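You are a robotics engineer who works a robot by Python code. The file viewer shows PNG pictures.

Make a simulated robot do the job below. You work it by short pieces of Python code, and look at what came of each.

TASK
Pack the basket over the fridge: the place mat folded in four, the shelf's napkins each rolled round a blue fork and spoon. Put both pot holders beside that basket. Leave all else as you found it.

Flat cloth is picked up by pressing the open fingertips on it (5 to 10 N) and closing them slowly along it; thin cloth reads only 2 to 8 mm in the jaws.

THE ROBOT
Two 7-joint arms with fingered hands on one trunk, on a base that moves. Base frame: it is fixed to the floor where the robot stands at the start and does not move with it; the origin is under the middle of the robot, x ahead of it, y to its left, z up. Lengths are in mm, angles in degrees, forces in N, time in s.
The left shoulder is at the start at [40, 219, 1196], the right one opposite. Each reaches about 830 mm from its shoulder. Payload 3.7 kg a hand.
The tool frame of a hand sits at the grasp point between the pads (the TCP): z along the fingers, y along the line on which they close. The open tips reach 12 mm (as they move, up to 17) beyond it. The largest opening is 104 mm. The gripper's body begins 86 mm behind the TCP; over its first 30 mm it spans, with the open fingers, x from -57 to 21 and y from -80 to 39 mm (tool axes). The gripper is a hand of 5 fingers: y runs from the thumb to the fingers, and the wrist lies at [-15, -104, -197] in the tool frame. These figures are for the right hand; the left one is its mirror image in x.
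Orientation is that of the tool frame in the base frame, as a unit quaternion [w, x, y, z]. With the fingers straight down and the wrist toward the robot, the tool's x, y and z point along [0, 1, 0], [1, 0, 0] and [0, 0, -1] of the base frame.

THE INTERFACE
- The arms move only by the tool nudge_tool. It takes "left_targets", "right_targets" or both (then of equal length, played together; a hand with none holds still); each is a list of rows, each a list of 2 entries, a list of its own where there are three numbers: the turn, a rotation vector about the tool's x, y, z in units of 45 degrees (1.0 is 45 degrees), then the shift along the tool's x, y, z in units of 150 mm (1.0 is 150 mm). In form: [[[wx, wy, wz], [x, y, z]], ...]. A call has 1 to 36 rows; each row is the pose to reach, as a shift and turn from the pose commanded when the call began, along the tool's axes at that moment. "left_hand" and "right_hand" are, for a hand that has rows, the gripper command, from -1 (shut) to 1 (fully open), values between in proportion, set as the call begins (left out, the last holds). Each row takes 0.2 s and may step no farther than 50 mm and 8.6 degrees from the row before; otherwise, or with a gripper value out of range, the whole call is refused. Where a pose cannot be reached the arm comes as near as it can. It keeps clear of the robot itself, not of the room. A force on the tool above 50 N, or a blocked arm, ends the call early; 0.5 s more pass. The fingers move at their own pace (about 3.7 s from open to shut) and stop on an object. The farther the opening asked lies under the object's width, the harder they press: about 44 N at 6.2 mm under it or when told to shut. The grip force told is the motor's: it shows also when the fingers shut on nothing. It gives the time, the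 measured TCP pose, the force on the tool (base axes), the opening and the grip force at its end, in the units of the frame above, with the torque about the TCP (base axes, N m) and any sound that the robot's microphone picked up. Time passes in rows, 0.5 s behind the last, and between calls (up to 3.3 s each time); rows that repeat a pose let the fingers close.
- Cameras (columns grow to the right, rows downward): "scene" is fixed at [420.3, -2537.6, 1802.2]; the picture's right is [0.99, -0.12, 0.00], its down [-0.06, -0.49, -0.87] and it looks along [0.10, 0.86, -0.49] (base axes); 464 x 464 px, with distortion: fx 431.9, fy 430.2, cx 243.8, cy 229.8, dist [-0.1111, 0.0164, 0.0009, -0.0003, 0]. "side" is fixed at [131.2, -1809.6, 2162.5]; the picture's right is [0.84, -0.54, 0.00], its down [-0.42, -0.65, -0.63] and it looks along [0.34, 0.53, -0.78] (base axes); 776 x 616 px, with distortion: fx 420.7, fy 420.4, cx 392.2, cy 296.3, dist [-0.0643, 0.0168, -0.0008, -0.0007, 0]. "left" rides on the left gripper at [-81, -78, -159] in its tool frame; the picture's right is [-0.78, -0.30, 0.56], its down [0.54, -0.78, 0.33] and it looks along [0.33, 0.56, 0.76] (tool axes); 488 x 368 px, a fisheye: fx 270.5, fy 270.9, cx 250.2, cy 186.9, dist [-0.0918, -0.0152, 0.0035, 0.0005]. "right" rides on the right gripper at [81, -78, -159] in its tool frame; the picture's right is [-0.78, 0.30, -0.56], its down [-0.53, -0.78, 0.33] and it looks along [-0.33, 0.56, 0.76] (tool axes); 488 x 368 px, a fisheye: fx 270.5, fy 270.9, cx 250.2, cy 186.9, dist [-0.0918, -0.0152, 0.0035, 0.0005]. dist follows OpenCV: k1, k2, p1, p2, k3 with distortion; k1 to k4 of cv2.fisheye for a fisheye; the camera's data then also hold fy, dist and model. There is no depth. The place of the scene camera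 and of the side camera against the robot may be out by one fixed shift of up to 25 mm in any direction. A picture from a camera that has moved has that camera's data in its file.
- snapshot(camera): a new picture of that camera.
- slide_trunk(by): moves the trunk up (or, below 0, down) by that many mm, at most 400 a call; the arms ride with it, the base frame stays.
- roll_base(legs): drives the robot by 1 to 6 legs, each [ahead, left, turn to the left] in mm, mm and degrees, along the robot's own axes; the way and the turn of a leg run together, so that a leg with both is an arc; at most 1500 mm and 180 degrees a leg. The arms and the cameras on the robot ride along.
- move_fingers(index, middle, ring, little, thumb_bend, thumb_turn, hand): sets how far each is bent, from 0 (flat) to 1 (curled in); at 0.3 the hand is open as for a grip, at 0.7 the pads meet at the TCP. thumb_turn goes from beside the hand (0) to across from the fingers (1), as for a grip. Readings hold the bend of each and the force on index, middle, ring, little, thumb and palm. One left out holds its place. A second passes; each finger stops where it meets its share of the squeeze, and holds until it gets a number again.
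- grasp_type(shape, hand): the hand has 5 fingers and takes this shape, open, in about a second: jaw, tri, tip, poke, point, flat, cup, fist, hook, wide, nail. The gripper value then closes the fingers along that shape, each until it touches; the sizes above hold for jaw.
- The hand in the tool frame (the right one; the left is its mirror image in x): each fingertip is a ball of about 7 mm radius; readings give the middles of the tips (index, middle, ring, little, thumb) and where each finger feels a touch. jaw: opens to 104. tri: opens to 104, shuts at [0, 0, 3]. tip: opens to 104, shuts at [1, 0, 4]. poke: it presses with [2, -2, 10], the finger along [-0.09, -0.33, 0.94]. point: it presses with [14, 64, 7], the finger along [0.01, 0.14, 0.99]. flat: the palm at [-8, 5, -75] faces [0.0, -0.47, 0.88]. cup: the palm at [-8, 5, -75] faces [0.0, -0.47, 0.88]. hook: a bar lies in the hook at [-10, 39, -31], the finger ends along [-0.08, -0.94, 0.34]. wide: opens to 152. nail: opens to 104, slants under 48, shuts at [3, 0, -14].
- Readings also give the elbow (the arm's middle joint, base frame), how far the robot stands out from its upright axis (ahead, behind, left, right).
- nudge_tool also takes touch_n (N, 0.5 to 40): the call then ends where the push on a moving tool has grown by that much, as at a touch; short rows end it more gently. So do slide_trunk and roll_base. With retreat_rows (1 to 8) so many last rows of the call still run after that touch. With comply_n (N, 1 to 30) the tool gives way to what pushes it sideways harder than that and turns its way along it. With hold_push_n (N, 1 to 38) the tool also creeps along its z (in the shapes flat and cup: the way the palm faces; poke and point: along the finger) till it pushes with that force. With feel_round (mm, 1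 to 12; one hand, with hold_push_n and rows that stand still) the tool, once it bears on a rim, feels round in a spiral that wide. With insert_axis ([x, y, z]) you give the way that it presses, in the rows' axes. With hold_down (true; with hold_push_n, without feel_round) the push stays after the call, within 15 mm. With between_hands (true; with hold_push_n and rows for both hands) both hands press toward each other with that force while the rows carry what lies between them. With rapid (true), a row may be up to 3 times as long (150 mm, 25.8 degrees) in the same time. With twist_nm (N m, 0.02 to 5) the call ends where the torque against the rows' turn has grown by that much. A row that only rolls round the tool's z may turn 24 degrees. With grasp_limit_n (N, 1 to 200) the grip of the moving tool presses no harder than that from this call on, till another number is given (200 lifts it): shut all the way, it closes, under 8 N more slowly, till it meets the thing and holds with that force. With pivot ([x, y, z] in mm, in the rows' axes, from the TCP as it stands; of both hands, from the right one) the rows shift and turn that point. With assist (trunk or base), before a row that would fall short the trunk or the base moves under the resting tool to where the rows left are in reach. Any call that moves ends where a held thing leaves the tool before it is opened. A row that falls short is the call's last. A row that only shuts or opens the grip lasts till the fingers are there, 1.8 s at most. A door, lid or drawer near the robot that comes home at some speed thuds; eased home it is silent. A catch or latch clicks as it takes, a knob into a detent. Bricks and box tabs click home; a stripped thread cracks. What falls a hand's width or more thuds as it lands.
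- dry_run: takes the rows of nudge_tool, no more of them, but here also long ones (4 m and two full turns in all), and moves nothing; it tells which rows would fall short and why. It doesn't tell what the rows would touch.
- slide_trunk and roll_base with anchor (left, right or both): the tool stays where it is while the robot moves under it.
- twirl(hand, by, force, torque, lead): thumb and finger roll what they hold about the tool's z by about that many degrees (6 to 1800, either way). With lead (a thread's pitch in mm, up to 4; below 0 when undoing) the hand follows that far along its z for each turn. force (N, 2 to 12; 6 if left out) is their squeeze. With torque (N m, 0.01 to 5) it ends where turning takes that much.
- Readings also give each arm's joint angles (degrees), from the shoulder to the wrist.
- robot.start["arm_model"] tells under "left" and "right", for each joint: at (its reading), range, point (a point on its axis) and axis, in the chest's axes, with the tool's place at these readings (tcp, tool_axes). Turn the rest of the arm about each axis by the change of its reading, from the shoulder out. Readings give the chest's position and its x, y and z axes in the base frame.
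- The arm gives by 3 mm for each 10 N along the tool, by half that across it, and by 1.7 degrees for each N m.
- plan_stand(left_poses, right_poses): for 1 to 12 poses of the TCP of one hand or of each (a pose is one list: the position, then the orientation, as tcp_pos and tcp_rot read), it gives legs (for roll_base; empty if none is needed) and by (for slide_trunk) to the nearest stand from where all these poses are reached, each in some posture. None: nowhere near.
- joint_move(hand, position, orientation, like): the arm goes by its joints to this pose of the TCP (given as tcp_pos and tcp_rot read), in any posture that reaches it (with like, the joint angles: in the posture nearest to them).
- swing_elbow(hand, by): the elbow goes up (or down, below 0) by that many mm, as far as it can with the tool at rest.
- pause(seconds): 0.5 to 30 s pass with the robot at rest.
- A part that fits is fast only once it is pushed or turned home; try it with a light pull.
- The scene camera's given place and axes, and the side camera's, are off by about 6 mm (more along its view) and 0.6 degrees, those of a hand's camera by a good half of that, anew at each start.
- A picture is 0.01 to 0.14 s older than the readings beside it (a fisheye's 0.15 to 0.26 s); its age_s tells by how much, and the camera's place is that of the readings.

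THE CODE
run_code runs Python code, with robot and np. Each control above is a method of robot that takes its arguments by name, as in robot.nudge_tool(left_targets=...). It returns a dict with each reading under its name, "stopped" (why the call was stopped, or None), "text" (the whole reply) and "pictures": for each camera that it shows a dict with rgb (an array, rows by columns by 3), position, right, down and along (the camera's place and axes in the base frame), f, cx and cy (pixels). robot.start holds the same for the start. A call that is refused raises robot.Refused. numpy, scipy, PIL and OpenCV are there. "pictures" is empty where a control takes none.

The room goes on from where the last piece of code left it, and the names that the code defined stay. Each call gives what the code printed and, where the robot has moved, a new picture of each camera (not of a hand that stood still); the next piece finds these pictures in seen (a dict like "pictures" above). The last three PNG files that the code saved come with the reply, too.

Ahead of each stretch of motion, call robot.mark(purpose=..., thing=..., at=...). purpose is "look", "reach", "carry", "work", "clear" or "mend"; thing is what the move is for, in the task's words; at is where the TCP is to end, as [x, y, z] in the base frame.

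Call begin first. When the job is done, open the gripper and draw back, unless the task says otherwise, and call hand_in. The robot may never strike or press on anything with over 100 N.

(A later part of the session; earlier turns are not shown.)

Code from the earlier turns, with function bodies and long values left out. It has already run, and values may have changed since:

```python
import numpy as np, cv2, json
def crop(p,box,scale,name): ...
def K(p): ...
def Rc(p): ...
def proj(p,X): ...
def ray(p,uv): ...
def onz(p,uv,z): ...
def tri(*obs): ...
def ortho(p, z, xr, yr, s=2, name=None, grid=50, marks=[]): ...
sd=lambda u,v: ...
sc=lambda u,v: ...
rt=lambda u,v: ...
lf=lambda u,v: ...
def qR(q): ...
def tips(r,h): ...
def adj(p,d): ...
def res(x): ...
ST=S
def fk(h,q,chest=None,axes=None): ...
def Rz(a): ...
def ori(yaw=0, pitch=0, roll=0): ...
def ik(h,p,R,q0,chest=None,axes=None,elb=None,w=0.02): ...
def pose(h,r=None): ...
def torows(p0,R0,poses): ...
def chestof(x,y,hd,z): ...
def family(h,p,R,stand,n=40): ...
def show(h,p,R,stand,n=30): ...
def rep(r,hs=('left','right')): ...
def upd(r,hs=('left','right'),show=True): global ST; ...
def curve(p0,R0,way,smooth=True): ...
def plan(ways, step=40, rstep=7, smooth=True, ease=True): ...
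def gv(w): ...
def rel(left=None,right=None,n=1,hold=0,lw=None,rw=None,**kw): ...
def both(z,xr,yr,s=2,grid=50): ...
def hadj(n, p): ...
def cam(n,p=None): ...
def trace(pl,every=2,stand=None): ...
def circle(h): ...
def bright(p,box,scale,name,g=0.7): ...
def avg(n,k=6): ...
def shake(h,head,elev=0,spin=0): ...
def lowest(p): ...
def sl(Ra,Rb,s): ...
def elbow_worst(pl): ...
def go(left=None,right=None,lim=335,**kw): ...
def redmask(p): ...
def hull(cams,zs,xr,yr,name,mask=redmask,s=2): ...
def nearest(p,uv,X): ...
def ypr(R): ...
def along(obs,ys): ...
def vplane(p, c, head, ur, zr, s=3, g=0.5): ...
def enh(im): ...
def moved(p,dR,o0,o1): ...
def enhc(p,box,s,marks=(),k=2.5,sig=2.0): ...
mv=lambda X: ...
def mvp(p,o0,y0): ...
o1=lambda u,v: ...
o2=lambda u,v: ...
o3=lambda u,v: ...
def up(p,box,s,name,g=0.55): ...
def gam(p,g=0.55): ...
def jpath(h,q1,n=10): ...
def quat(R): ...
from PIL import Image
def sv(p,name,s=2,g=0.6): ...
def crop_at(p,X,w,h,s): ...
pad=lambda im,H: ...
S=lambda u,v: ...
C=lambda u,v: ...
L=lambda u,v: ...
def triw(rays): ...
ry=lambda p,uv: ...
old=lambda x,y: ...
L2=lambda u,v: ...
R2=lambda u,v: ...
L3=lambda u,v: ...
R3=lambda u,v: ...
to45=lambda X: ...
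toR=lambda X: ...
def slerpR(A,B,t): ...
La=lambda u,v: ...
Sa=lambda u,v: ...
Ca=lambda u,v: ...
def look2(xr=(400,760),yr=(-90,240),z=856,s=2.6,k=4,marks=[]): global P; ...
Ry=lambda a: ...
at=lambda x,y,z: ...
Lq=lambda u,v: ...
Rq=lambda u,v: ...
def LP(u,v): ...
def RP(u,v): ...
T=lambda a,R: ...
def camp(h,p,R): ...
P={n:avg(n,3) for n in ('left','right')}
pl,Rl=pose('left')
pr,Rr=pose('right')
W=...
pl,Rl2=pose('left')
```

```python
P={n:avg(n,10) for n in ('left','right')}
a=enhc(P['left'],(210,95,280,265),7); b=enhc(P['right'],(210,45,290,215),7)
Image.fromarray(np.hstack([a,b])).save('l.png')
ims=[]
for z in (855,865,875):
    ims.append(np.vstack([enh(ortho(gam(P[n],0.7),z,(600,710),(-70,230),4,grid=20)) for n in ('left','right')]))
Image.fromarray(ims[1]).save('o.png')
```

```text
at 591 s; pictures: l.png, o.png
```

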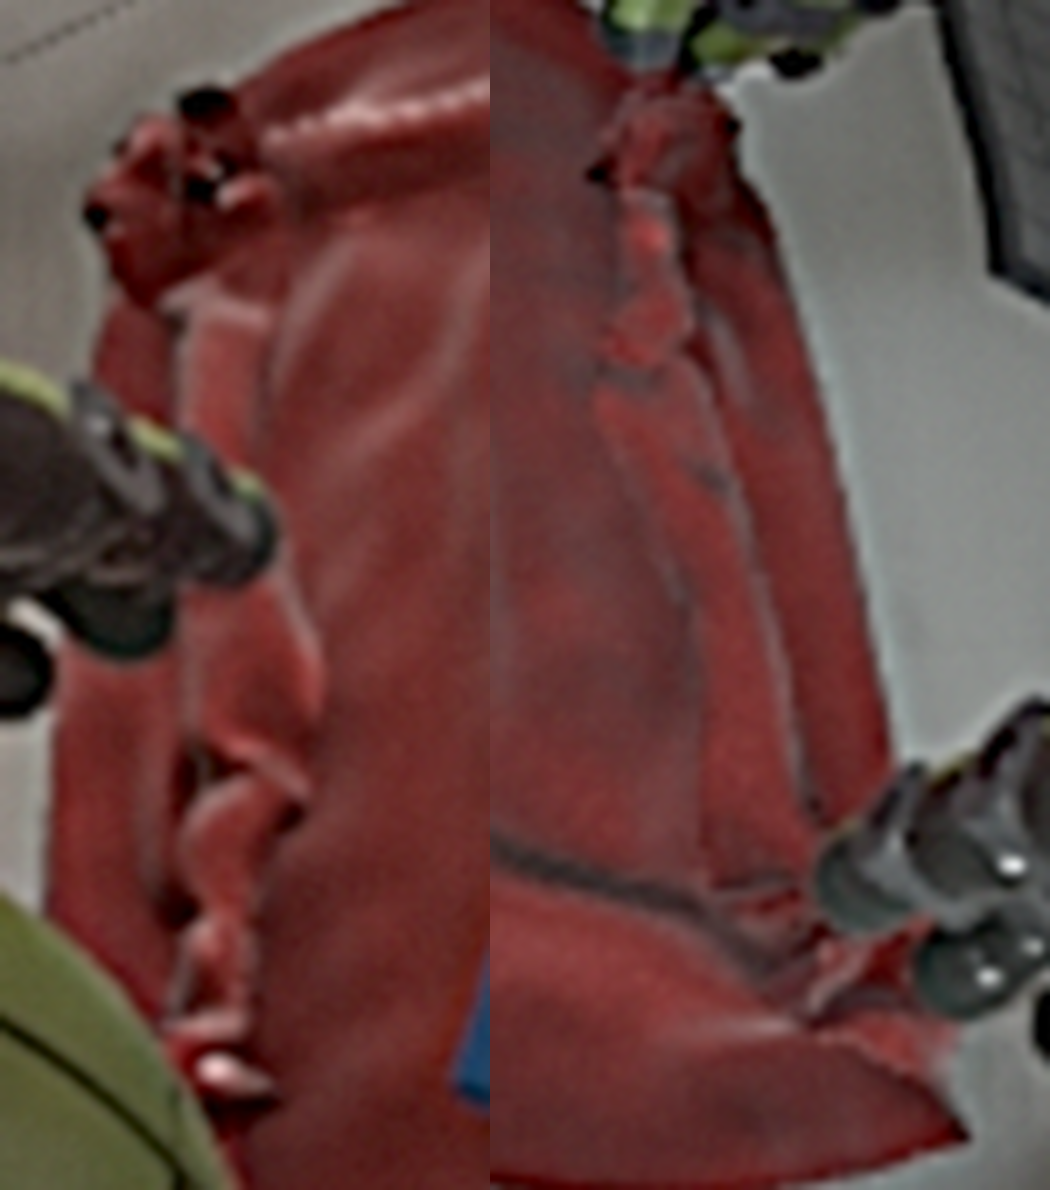

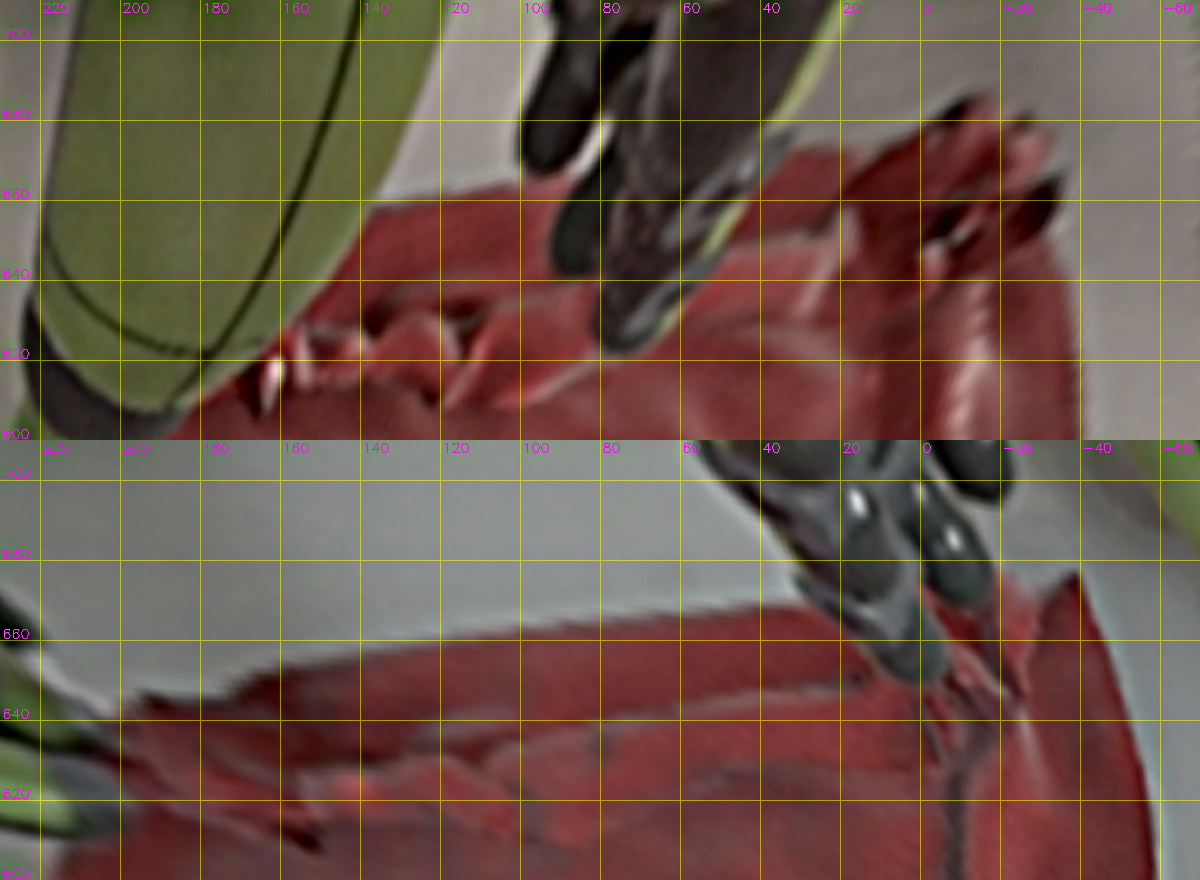

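```python
robot.mark(purpose='reach',thing='red napkin',at=[622,158,900])
W=dict(left=[(np.array([622,158,902.]),ori(-45,3,0))],right=[(np.array([655,-10,905.]),T(4,ori(60,2,0)))])
go(**W,step=16,dry=True)
r=go(**W,step=14,lw=44,rw=44,hold=2)
P={n:avg(n,8) for n in ('left','right')}
Image.fromarray(enhc(P['left'],(170,50,370,310),4.5)).save('l.png'); Image.fromarray(enhc(P['right'],(130,50,330,310),4.5)).save('r.png')
Image.fromarray(np.vstack([enh(ortho(gam(P[n],0.7),865,(590,710),(-70,230),4,grid=20)) for n in ('left','right')])).save('o.png')
```

```text
8 rows: every row is in reach
t 593.3 stopped: None
  left [622.  157.9 902.3] ypr [-44.9   3.4  -0.3] F [-0.3, -0.4, 0.2] w 43.8 g 0.0 ff [0.0, 0.0, 0.1, 0.0, 0.1, 0.1] 
      q [ 36.  42. -20.  78.  71. -72. -39.] elb [260.9, 268.9, 1040.1]
  right [655.3  -9.6 905.4] ypr [60.1  3.9 -3.2] F [0.0, -0.1, 0.1] w 43.5 g 0.0 ff [0.1, 0.1, 0.0, 0.0, 0.1, 0.1] 
      q [ 72.  -4. -82.  50.  73. -44. -10.] elb [404.0, -335.0, 1129.1]
  base [64.0, -155.8, 0.1] chest z 1225.2 ["left joints allow a turn about the tool's z of: [70.0, -200.0]", "right joints allow a turn about the tool's z of: [80.0, -20.0]", 'stops so far: 1']
at 593 s; pictures: scene, right, left, side, l.png, r.png, o.png
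```

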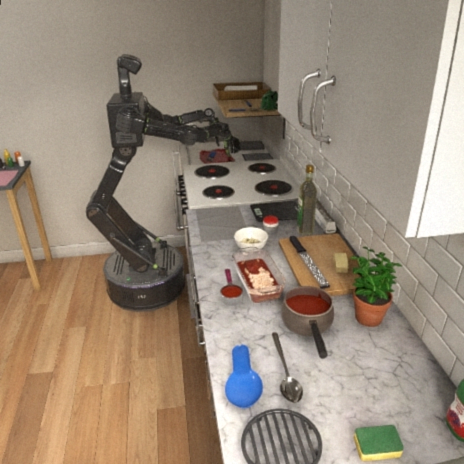

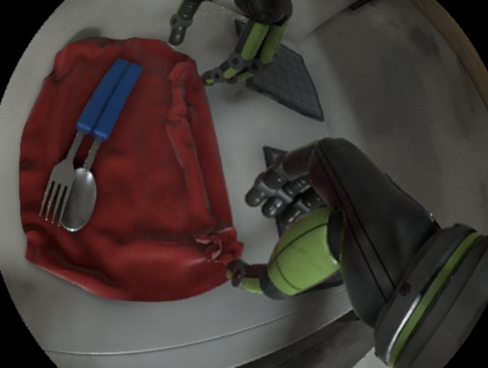

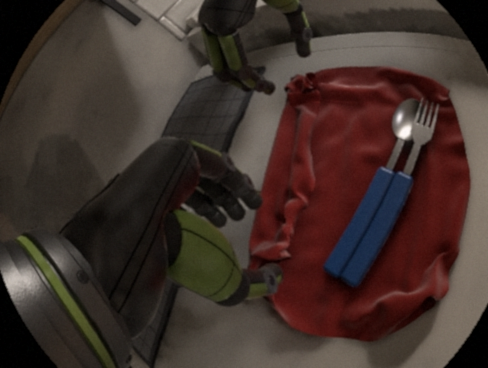

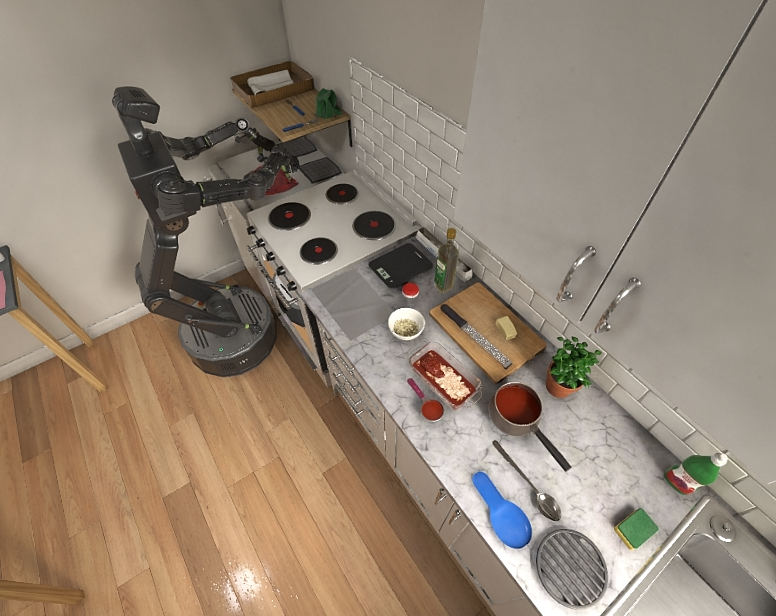

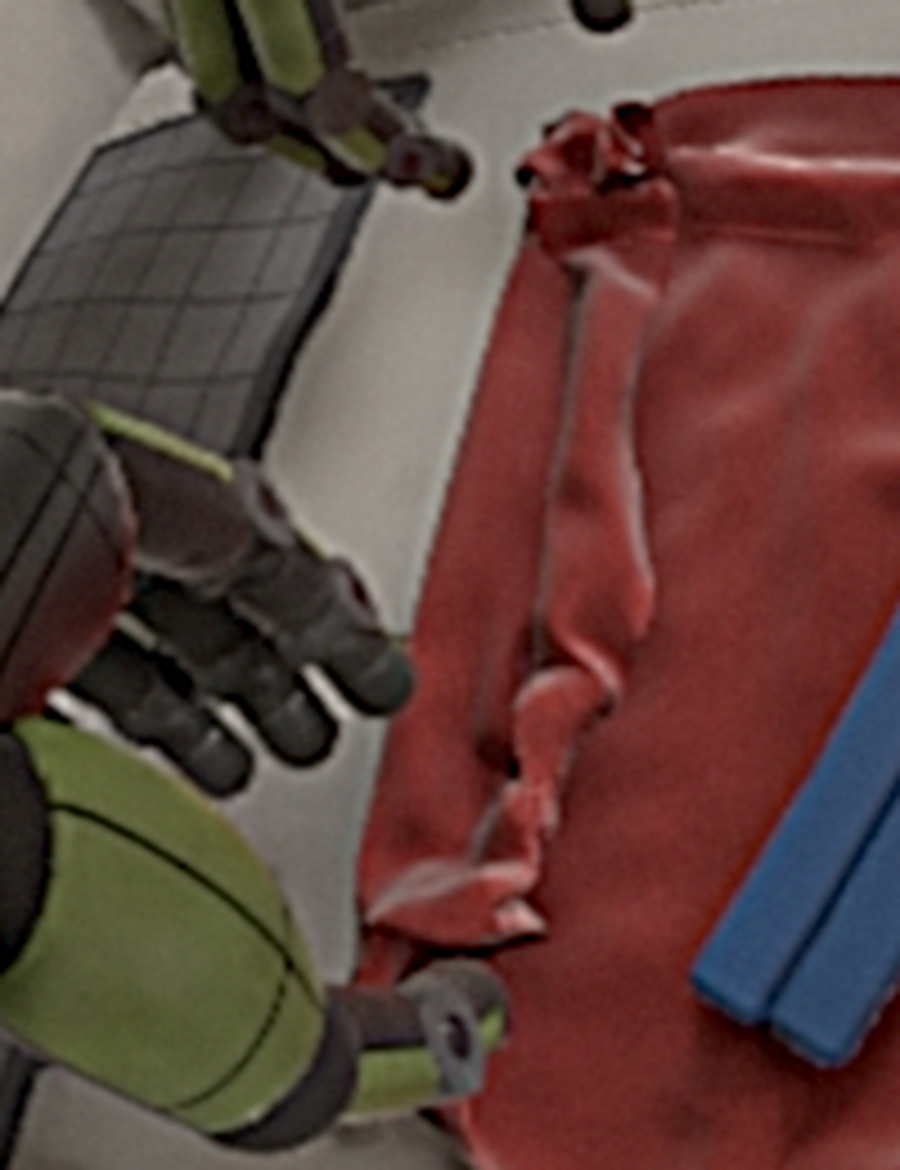

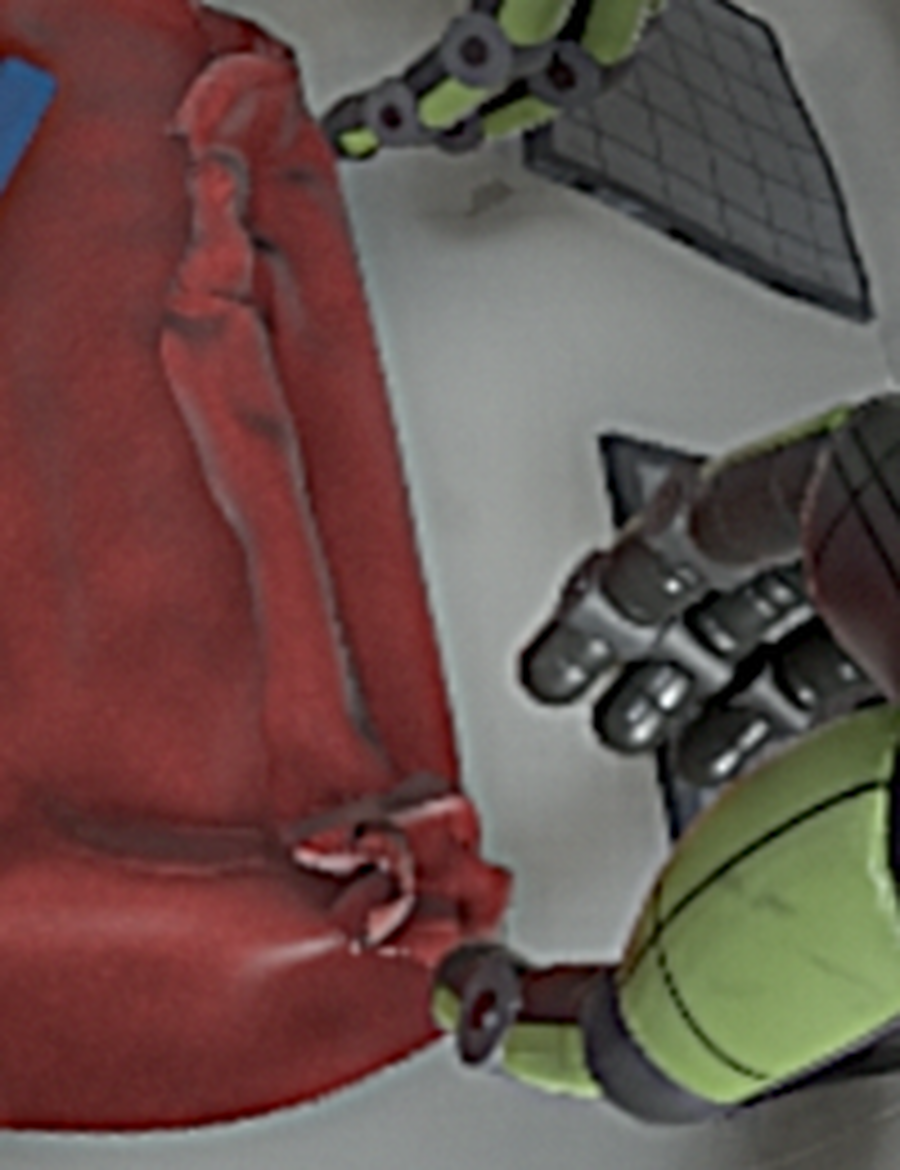

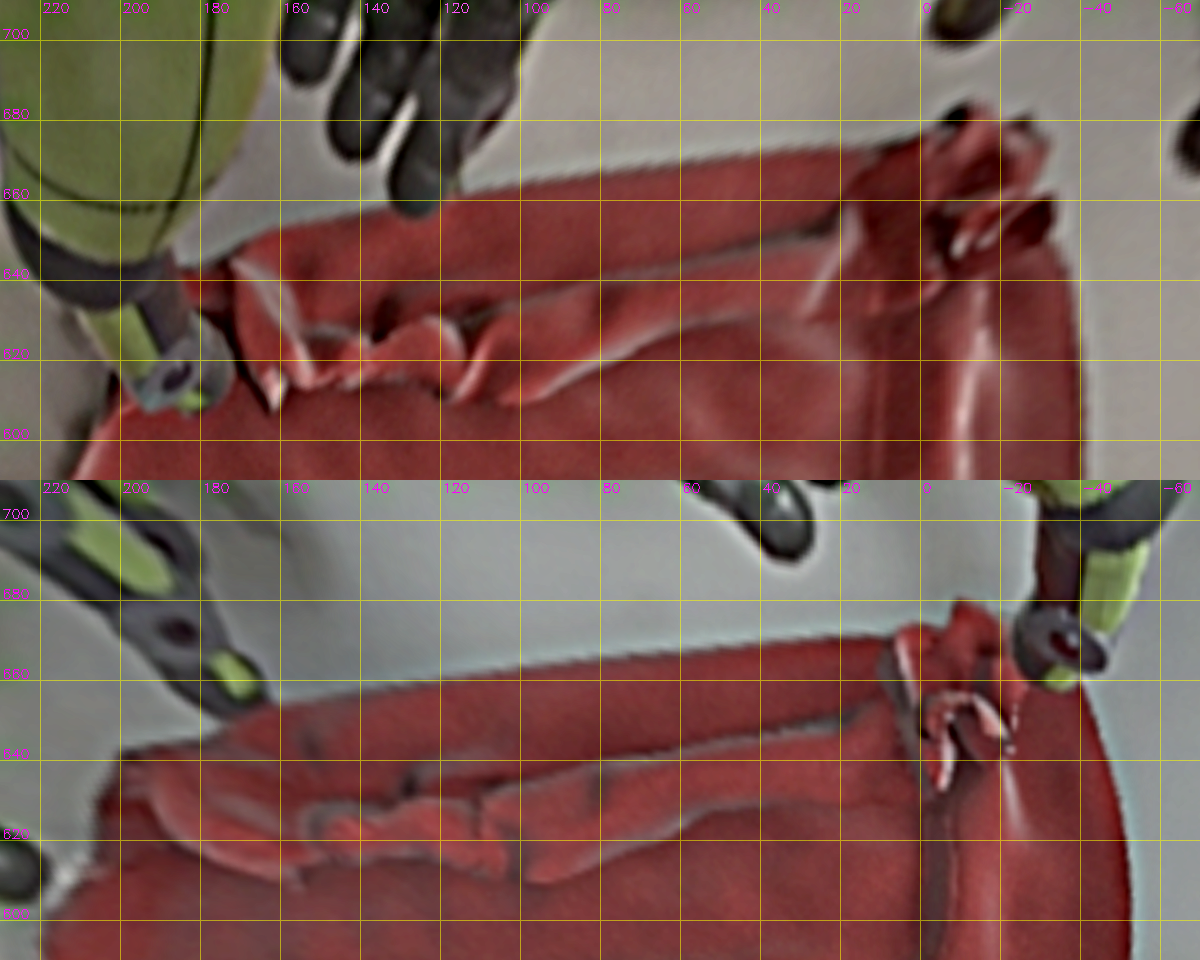

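```python
LP=lambda u,v:(170+u/4.5-.5,50+v/4.5-.5); RP=lambda u,v:(130+u/4.5-.5,50+v/4.5-.5)
prs={'r tip1':((640,172),(298,855)),'r tip1b':((672,190),(280,838)),'r tip2':((630,112),(358,948)),'r finback':((528,200),(465,795)),'r top':((600,150),(400,860)),'r far':((520,172),(508,878)),
'l tip':((545,928),(170,130)),'l finback':((372,915),(290,60)),'l top':((450,865),(235,55)),'l ruffle':((545,672),(235,295)),'edge':((625,690),(165,320))}
for k,(a,b) in prs.items():
    print(k,triw([ry(P['left'],LP(*a)),ry(P['right'],RP(*b))]))
```

```text
r tip1 (array([637.8,  -4.6, 867.9]), [5.5, 5.5])
r tip1b (array([633. ,  -1.8, 865. ]), [2.7, 2.7])
r tip2 (array([645. , -22.2, 871.2]), [4.7, 4.7])
r finback (array([668.8,   5.4, 871.3]), [1.6, 1.6])
r top (array([650.9,  -7.6, 874. ]), [1.8, 1.8])
r far (array([680.9, -10. , 865. ]), [1.4, 1.4])
l tip (array([610.7, 161.4, 859.5]), [0.2, 0.2])
l finback (array([629.8, 170. , 884.7]), [0.0, 0.0])
l top (array([612.6, 157.2, 892. ]), [0.8, 0.8])
l ruffle (array([628.7, 114.9, 861.4]), [0.5, 0.5])
edge (array([616.5, 112.2, 850.6]), [0.5, 0.5])
at 593 s; pictures: none, as the robot has not moved
```

```python
robot.mark(purpose='reach',thing='red napkin',at=[623,161,870])
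W=dict(left=[(np.array([623,161,890.]),ori(-58,2,0)),(np.array([623,161,870.]),ori(-62,2,0))],right=[(np.array([648,-4,890.]),T(2,ori(68,2,0))),(np.array([646,-3,869.]),T(2,ori(70,2,0)))])
r=go(**W,step=9,lw=32,rw=28)
r=rel(left=(0,0,0),right=(0,0,0),hold=4,lw=0,rw=0)
robot.mark(purpose='mend',thing='red napkin',at=[640,165,886])
r=rel(left=(14,4,15),right=(8,-3,15),n=3)
P={n:avg(n,5) for n in ('left','right')}
Image.fromarray(enhc(P['left'],(190,40,420,330),4)).save('l.png'); Image.fromarray(enhc(P['right'],(90,30,320,320),4)).save('r.png')
Image.fromarray(np.vstack([enh(ortho(gam(P[n],0.7),860,(570,710),(-70,230),4,grid=20)) for n in ('left','right')])).save('o.png')
```

```text
t 595.0 stopped: None
  left [623.6 161.5 869.7] ypr [-62.1   1.9   0.1] F [-0.3, -0.2, 0.4] w 30.7 g 0.0 ff [0.0, 0.1, 0.0, 0.1, 0.1, 0.1] 
      q [ 42.  38. -23.  63.  78. -78. -64.] elb [288.1, 251.1, 1047.0]
  right [646.3  -2.4 868.2] ypr [70.   2.8 -2. ] F [0.3, -0.2, 0.0] w 26.9 g 0.0 ff [0.0, 0.1, 0.1, 0.0, 0.1, 0.0] 
      q [ 70.  -9. -82.  36.  90. -44. -36.] elb [395.1, -304.9, 1120.0]
  base [64.0, -155.8, 0.1] chest z 1225.1 ["left joints allow a turn about the tool's z of: [40.0, -200.0]", "right joints allow a turn about the tool's z of: [0.0, 0.0]", 'stops so far: 1']
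t 597.6 stopped: None
  left [623.8 161.1 869.5] ypr [-62.    1.9   0.1] F [0.3, -1.7, 0.9] w 0.0 g 44.2 ff [0.0, 0.0, 0.0, 0.0, 0.0, 0.0] 
      q [ 42.  38. -23.  63.  78. -78. -64.] elb [288.8, 251.0, 1046.9]
  right [646.7  -2.4 868.4] ypr [70.   2.8 -2. ] F [-0.2, 1.7, -0.3] w 0.0 g 44.0 ff [0.0, 0.1, 0.1, 0.0, 0.0, 0.1] 
      q [ 70.  -9. -82.  36.  90. -44. -36.] elb [395.0, -304.1, 1119.8]
  base [64.0, -155.8, 0.1] chest z 1225.1 ["left joints allow a turn about the tool's z of: [40.0, -200.0]", "right joints allow a turn about the tool's z of: [0.0, 0.0]", 'stops so far: 1']
t 598.6 stopped: None
  left [638.  164.3 884.9] ypr [-62.1   2.   -0.1] F [0.3, -3.9, 0.1] w 0.0 g 44.2 ff [0.0, 0.1, 0.1, 0.1, 0.0, 0.0] 
      q [ 46.  36. -24.  59.  77. -80. -64.] elb [304.1, 245.9, 1058.0]
  right [653.8  -4.9 883.4] ypr [70.   2.9 -1.8] F [-0.9, 3.7, -0.2] w 0.0 g 43.7 ff [0.1, 0.1, 0.0, 0.0, 0.0, 0.0] 
      q [ 71.  -9. -81.  34.  90. -46. -37.] elb [397.9, -304.2, 1128.0]
  base [64.0, -155.8, 0.1] chest z 1225.1 ["left joints allow a turn about the tool's z of: [30.0, -200.0]", "right joints allow a turn about the tool's z of: [10.0, 0.0]", 'stops so far: 1']
at 599 s; pictures: scene, right, left, side, l.png, r.png, o.png
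```

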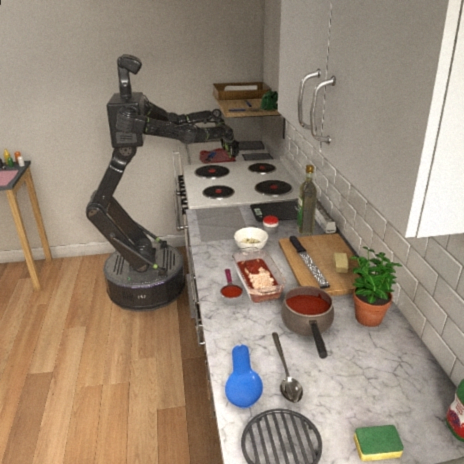

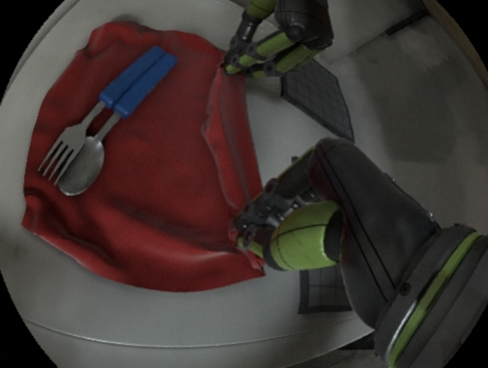

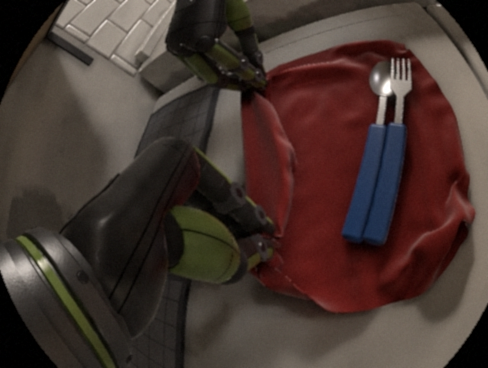

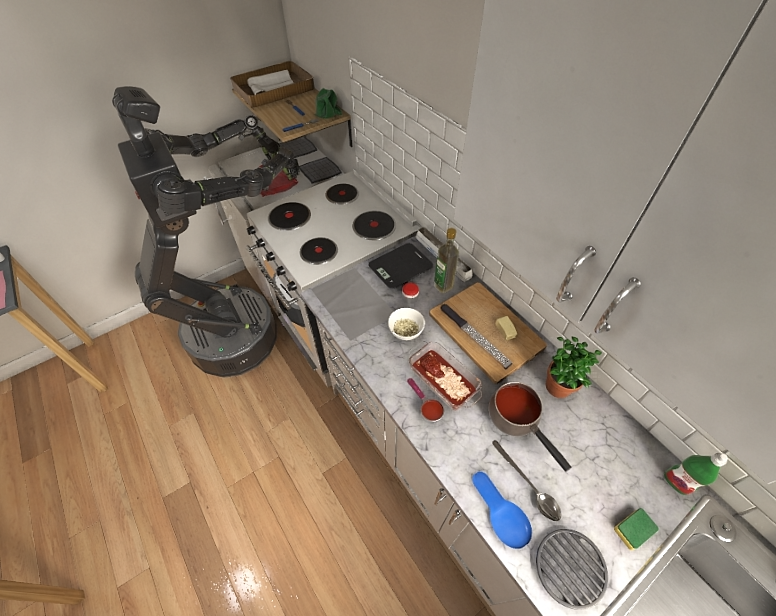

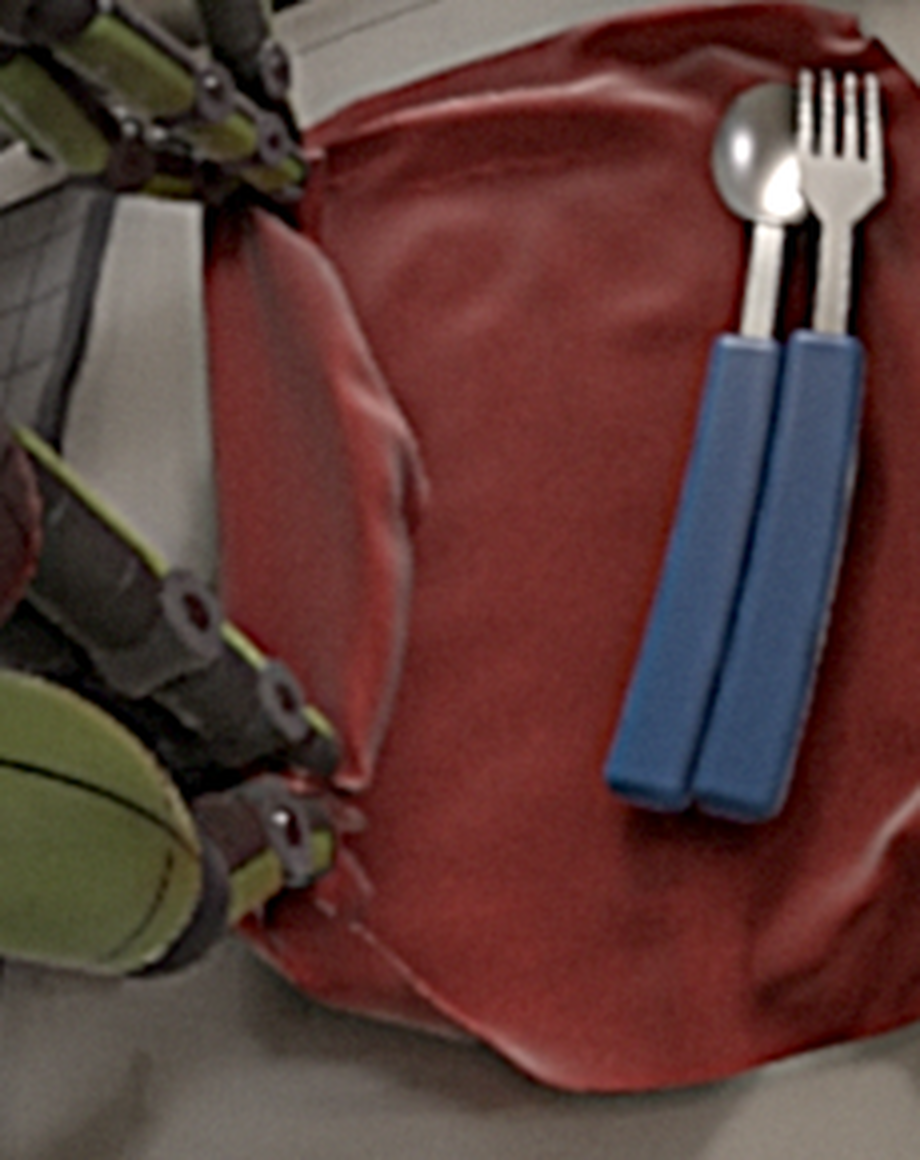

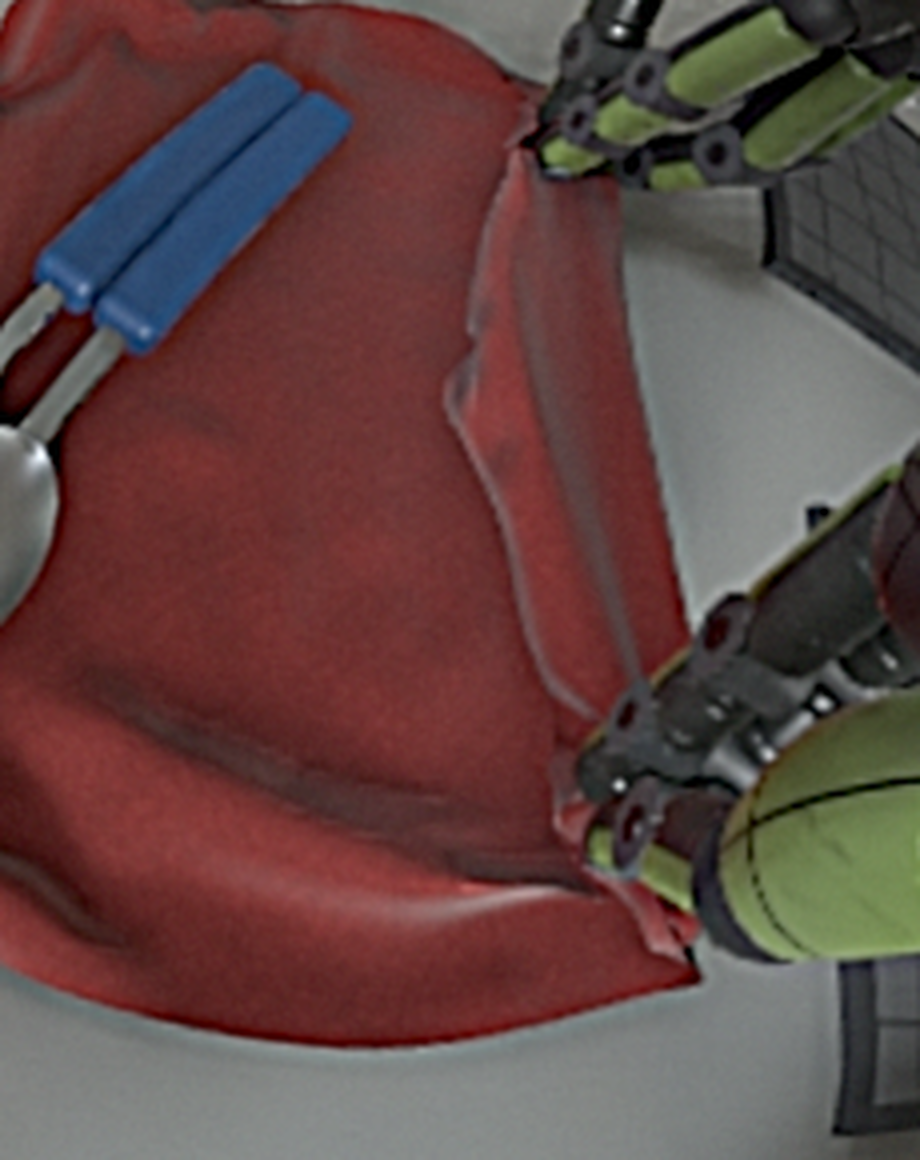

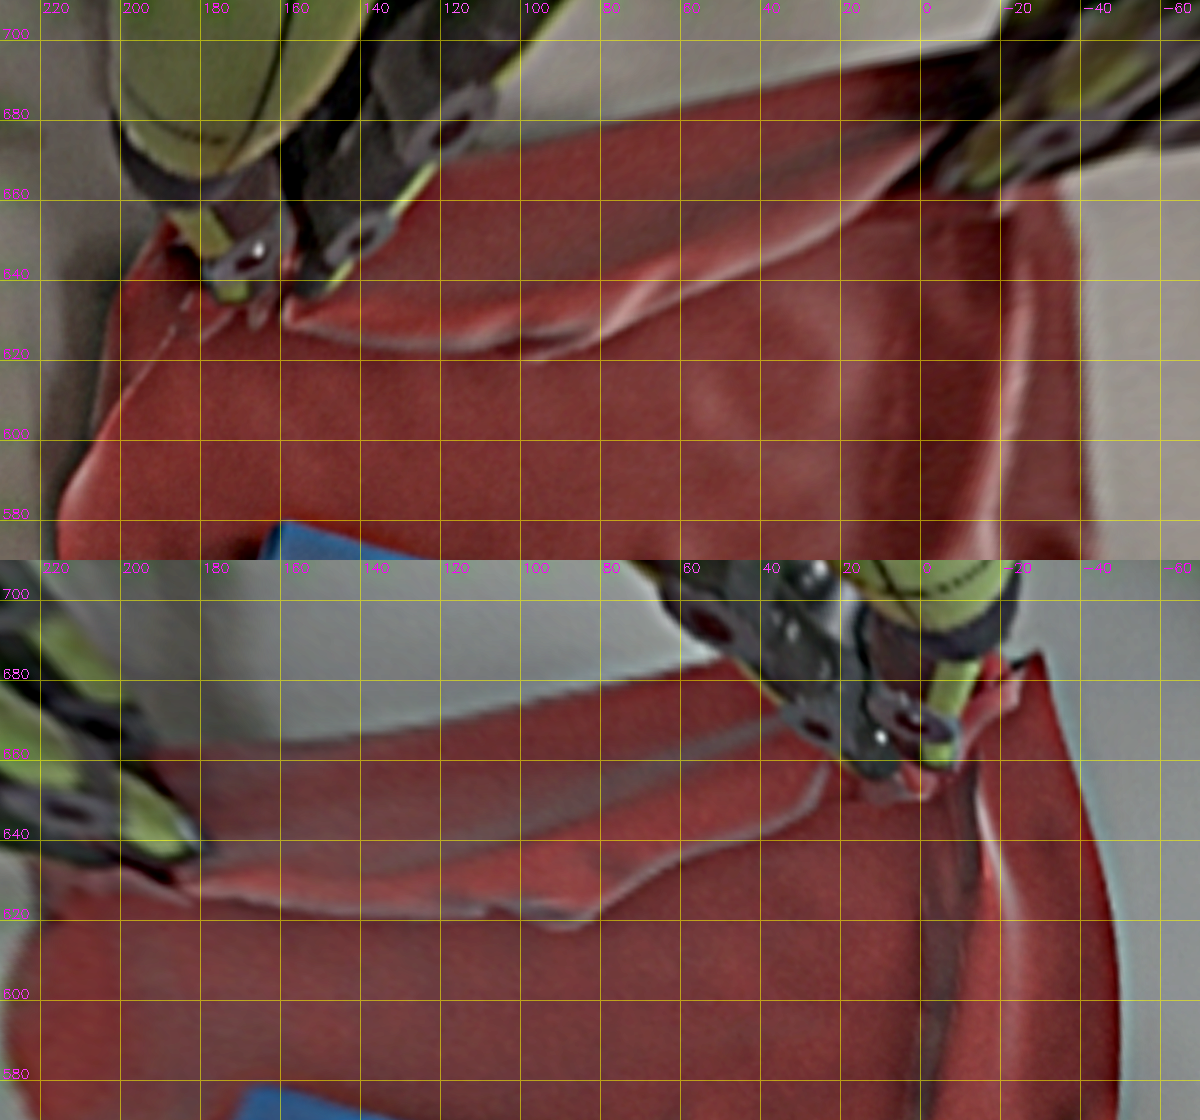

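```python
robot.mark(purpose='mend',thing='red napkin',at=[678,159,869])
pl,Rl=pose('left'); pr,Rr=pose('right')
W=dict(left=[(np.array([660,160,886.]),T(3,ori(-60,2,0))),(np.array([678,159,869.]),T(6,ori(-58,2,0)))],right=[(np.array([672,-3,885.]),T(8,ori(64,2,0))),(np.array([688,-3,869.]),T(13,ori(58,2,0)))])
go(**W,step=10,dry=True)
r=go(**W,step=10)
Image.fromarray(np.vstack([enh(ortho(gam(avg(n,4),0.7),858,(520,730),(-70,230),2.8,grid=20)) for n in ('left','right')])).save('o.png')
```

```text
6 rows: every row is in reach
t 600.9 stopped: None
  left [677.7 159.5 869.2] ypr [-58.6   5.1   5.5] F [0.0, -2.0, 1.6] w 0.0 g 43.6 ff [0.1, 0.0, 0.0, 0.1, 0.1, 0.1] 
      q [ 47.  33. -23.  53.  75. -71. -69.] elb [314.9, 228.0, 1055.1]
  right [688.8  -3.5 869.2] ypr [ 59.3   8.8 -11.6] F [-0.4, 1.3, 0.1] w 0.0 g 43.2 ff [0.1, 0.0, 0.0, 0.1, 0.1, 0.1] 
      q [ 70.  -8. -90.  40.  71. -30. -10.] elb [397.0, -310.9, 1119.9]
  base [64.0, -155.8, 0.1] chest z 1225.1 ["left joints allow a turn about the tool's z of: [20.0, -180.0]", "right joints allow a turn about the tool's z of: [0.0, 0.0]", 'stops so far: 1']
at 601 s; pictures: scene, right, left, side, o.png
```

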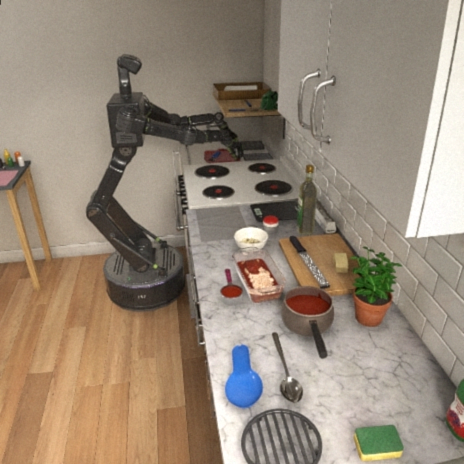

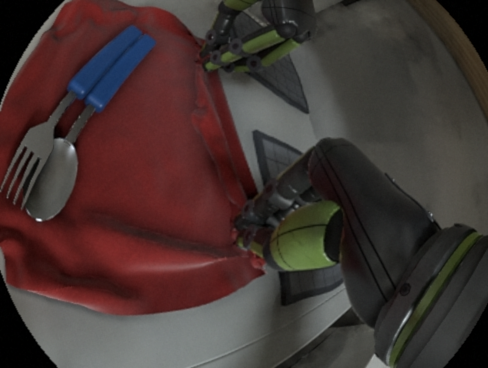

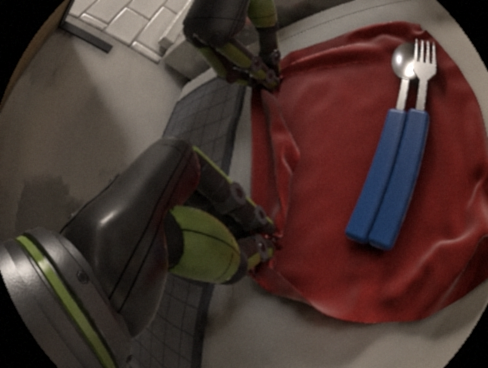

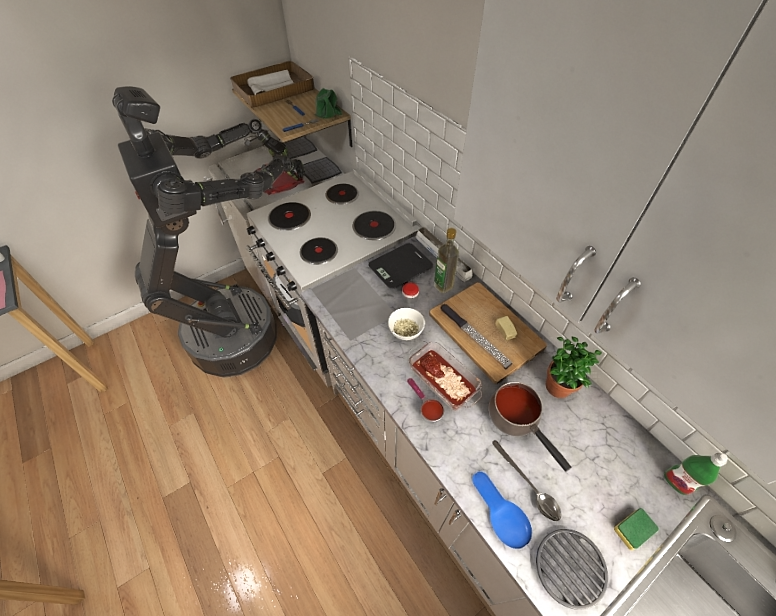

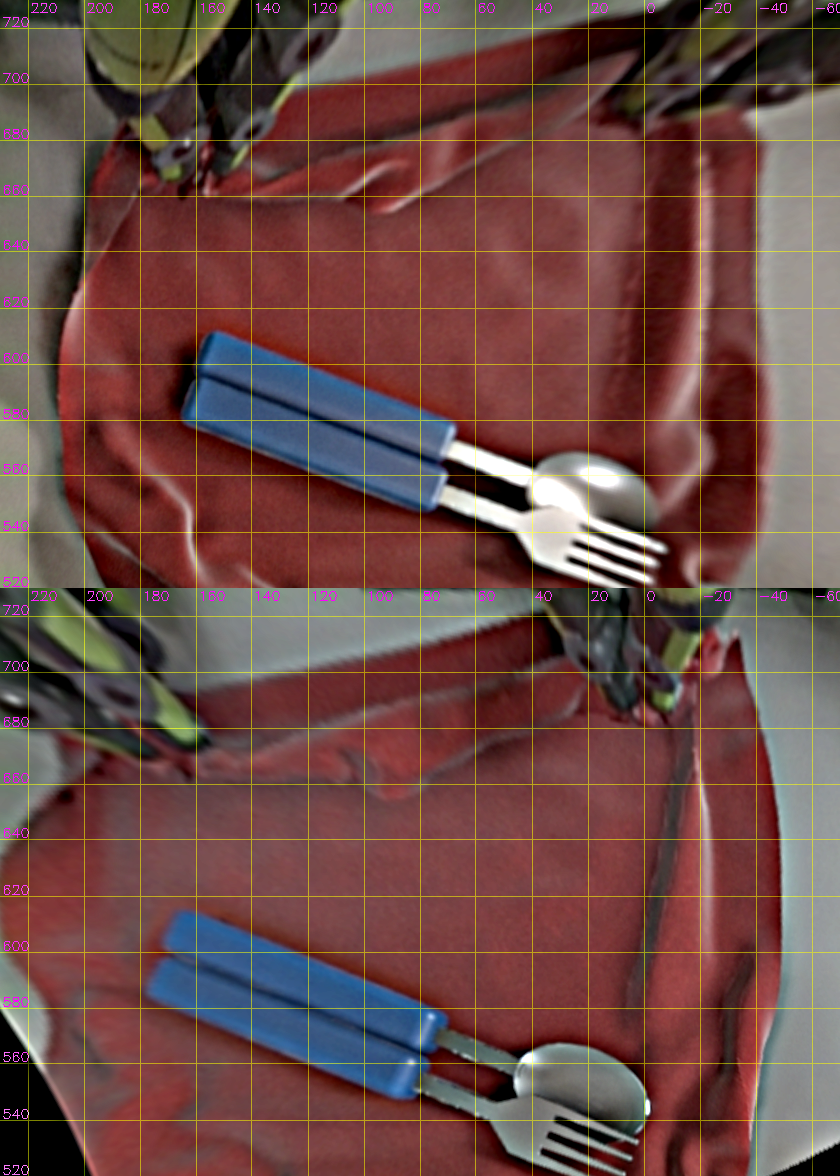

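```python
robot.mark(purpose='clear',thing='red napkin',at=[678,159,900])
pl,Rl2=pose('left'); pr,Rr2=pose('right')
r=rel(left=(0,0,1),right=(0,0,1),n=1,hold=2,lw=20,rw=20)
robot.mark(purpose='reach',thing='blue fork and spoon',at=[571,96,893])
W=dict(left=[(pl+[-3,0,30],Rl2),(np.array([615,125,910.]),ori(-38,4,2)),(np.array([571,96,893.]),ori(-21,1,0))],
       right=[(pr+[-8,0,32],Rr2),(np.array([655,-55,918.]),T(8,ori(62,2,0))),(np.array([635,-100,925.]),T(4,ori(66,2,0)))])
r=go(**W,step=25,lw=40,rw=32)
tp=tips(ST,'left'); print(tp.round())
look2((470,770),(-90,230),860,2.6,3,[[t[0],t[1],860] for t in tp])
```

```text
t 603.0 stopped: None
  left [678.3 160.4 870. ] ypr [-58.5   5.1   5.5] F [-0.3, -0.5, 0.8] w 19.0 g 0.1 ff [0.0, 0.1, 0.0, 0.1, 0.0, 0.1] 
      q [ 47.  33. -23.  52.  75. -71. -69.] elb [315.9, 228.0, 1055.0]
  right [687.5  -4.1 870.8] ypr [ 59.3   8.8 -11.6] F [0.1, -0.1, 0.0] w 20.9 g 0.1 ff [0.0, 0.1, 0.0, 0.0, 0.1, 0.0] 
      q [ 70.  -7. -90.  41.  70. -30.  -9.] elb [398.1, -314.0, 1121.0]
  base [64.0, -155.8, 0.1] chest z 1225.1 ["left joints allow a turn about the tool's z of: [20.0, -180.0]", "right joints allow a turn about the tool's z of: [0.0, 0.0]", 'stops so far: 1']
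t 605.6 stopped: None
  left [570.2  95.4 893.3] ypr [-20.9   1.    0.2] F [-0.5, -0.2, 0.3] w 37.9 g 0.1 ff [0.1, 0.0, 0.0, 0.0, 0.1, 0.0] 
      q [ 23.  40. -21. 106.  43. -72.   7.] elb [217.1, 263.9, 1004.8]
  right [ 635.5 -100.7  925.4] ypr [66.1  3.6 -3.8] F [0.4, 0.4, -0.1] w 32.1 g 0.0 ff [0.0, 0.1, 0.1, 0.1, 0.0, 0.0] 
      q [ 76.  15. -87.  70.  83. -44. -14.] elb [406.2, -438.0, 1150.1]
  base [64.0, -155.8, 0.1] chest z 1224.7 ["left joints allow a turn about the tool's z of: [180.0, -120.0]", "right joints allow a turn about the tool's z of: [140.0, -50.0]", 'stops so far: 1']
[[593.  80. 890.]
 [600.  96. 890.]
 [605. 112. 894.]
 [612. 126. 905.]
 [544. 105. 890.]]
at 606 s; pictures: scene, right, left, side, o.png
```

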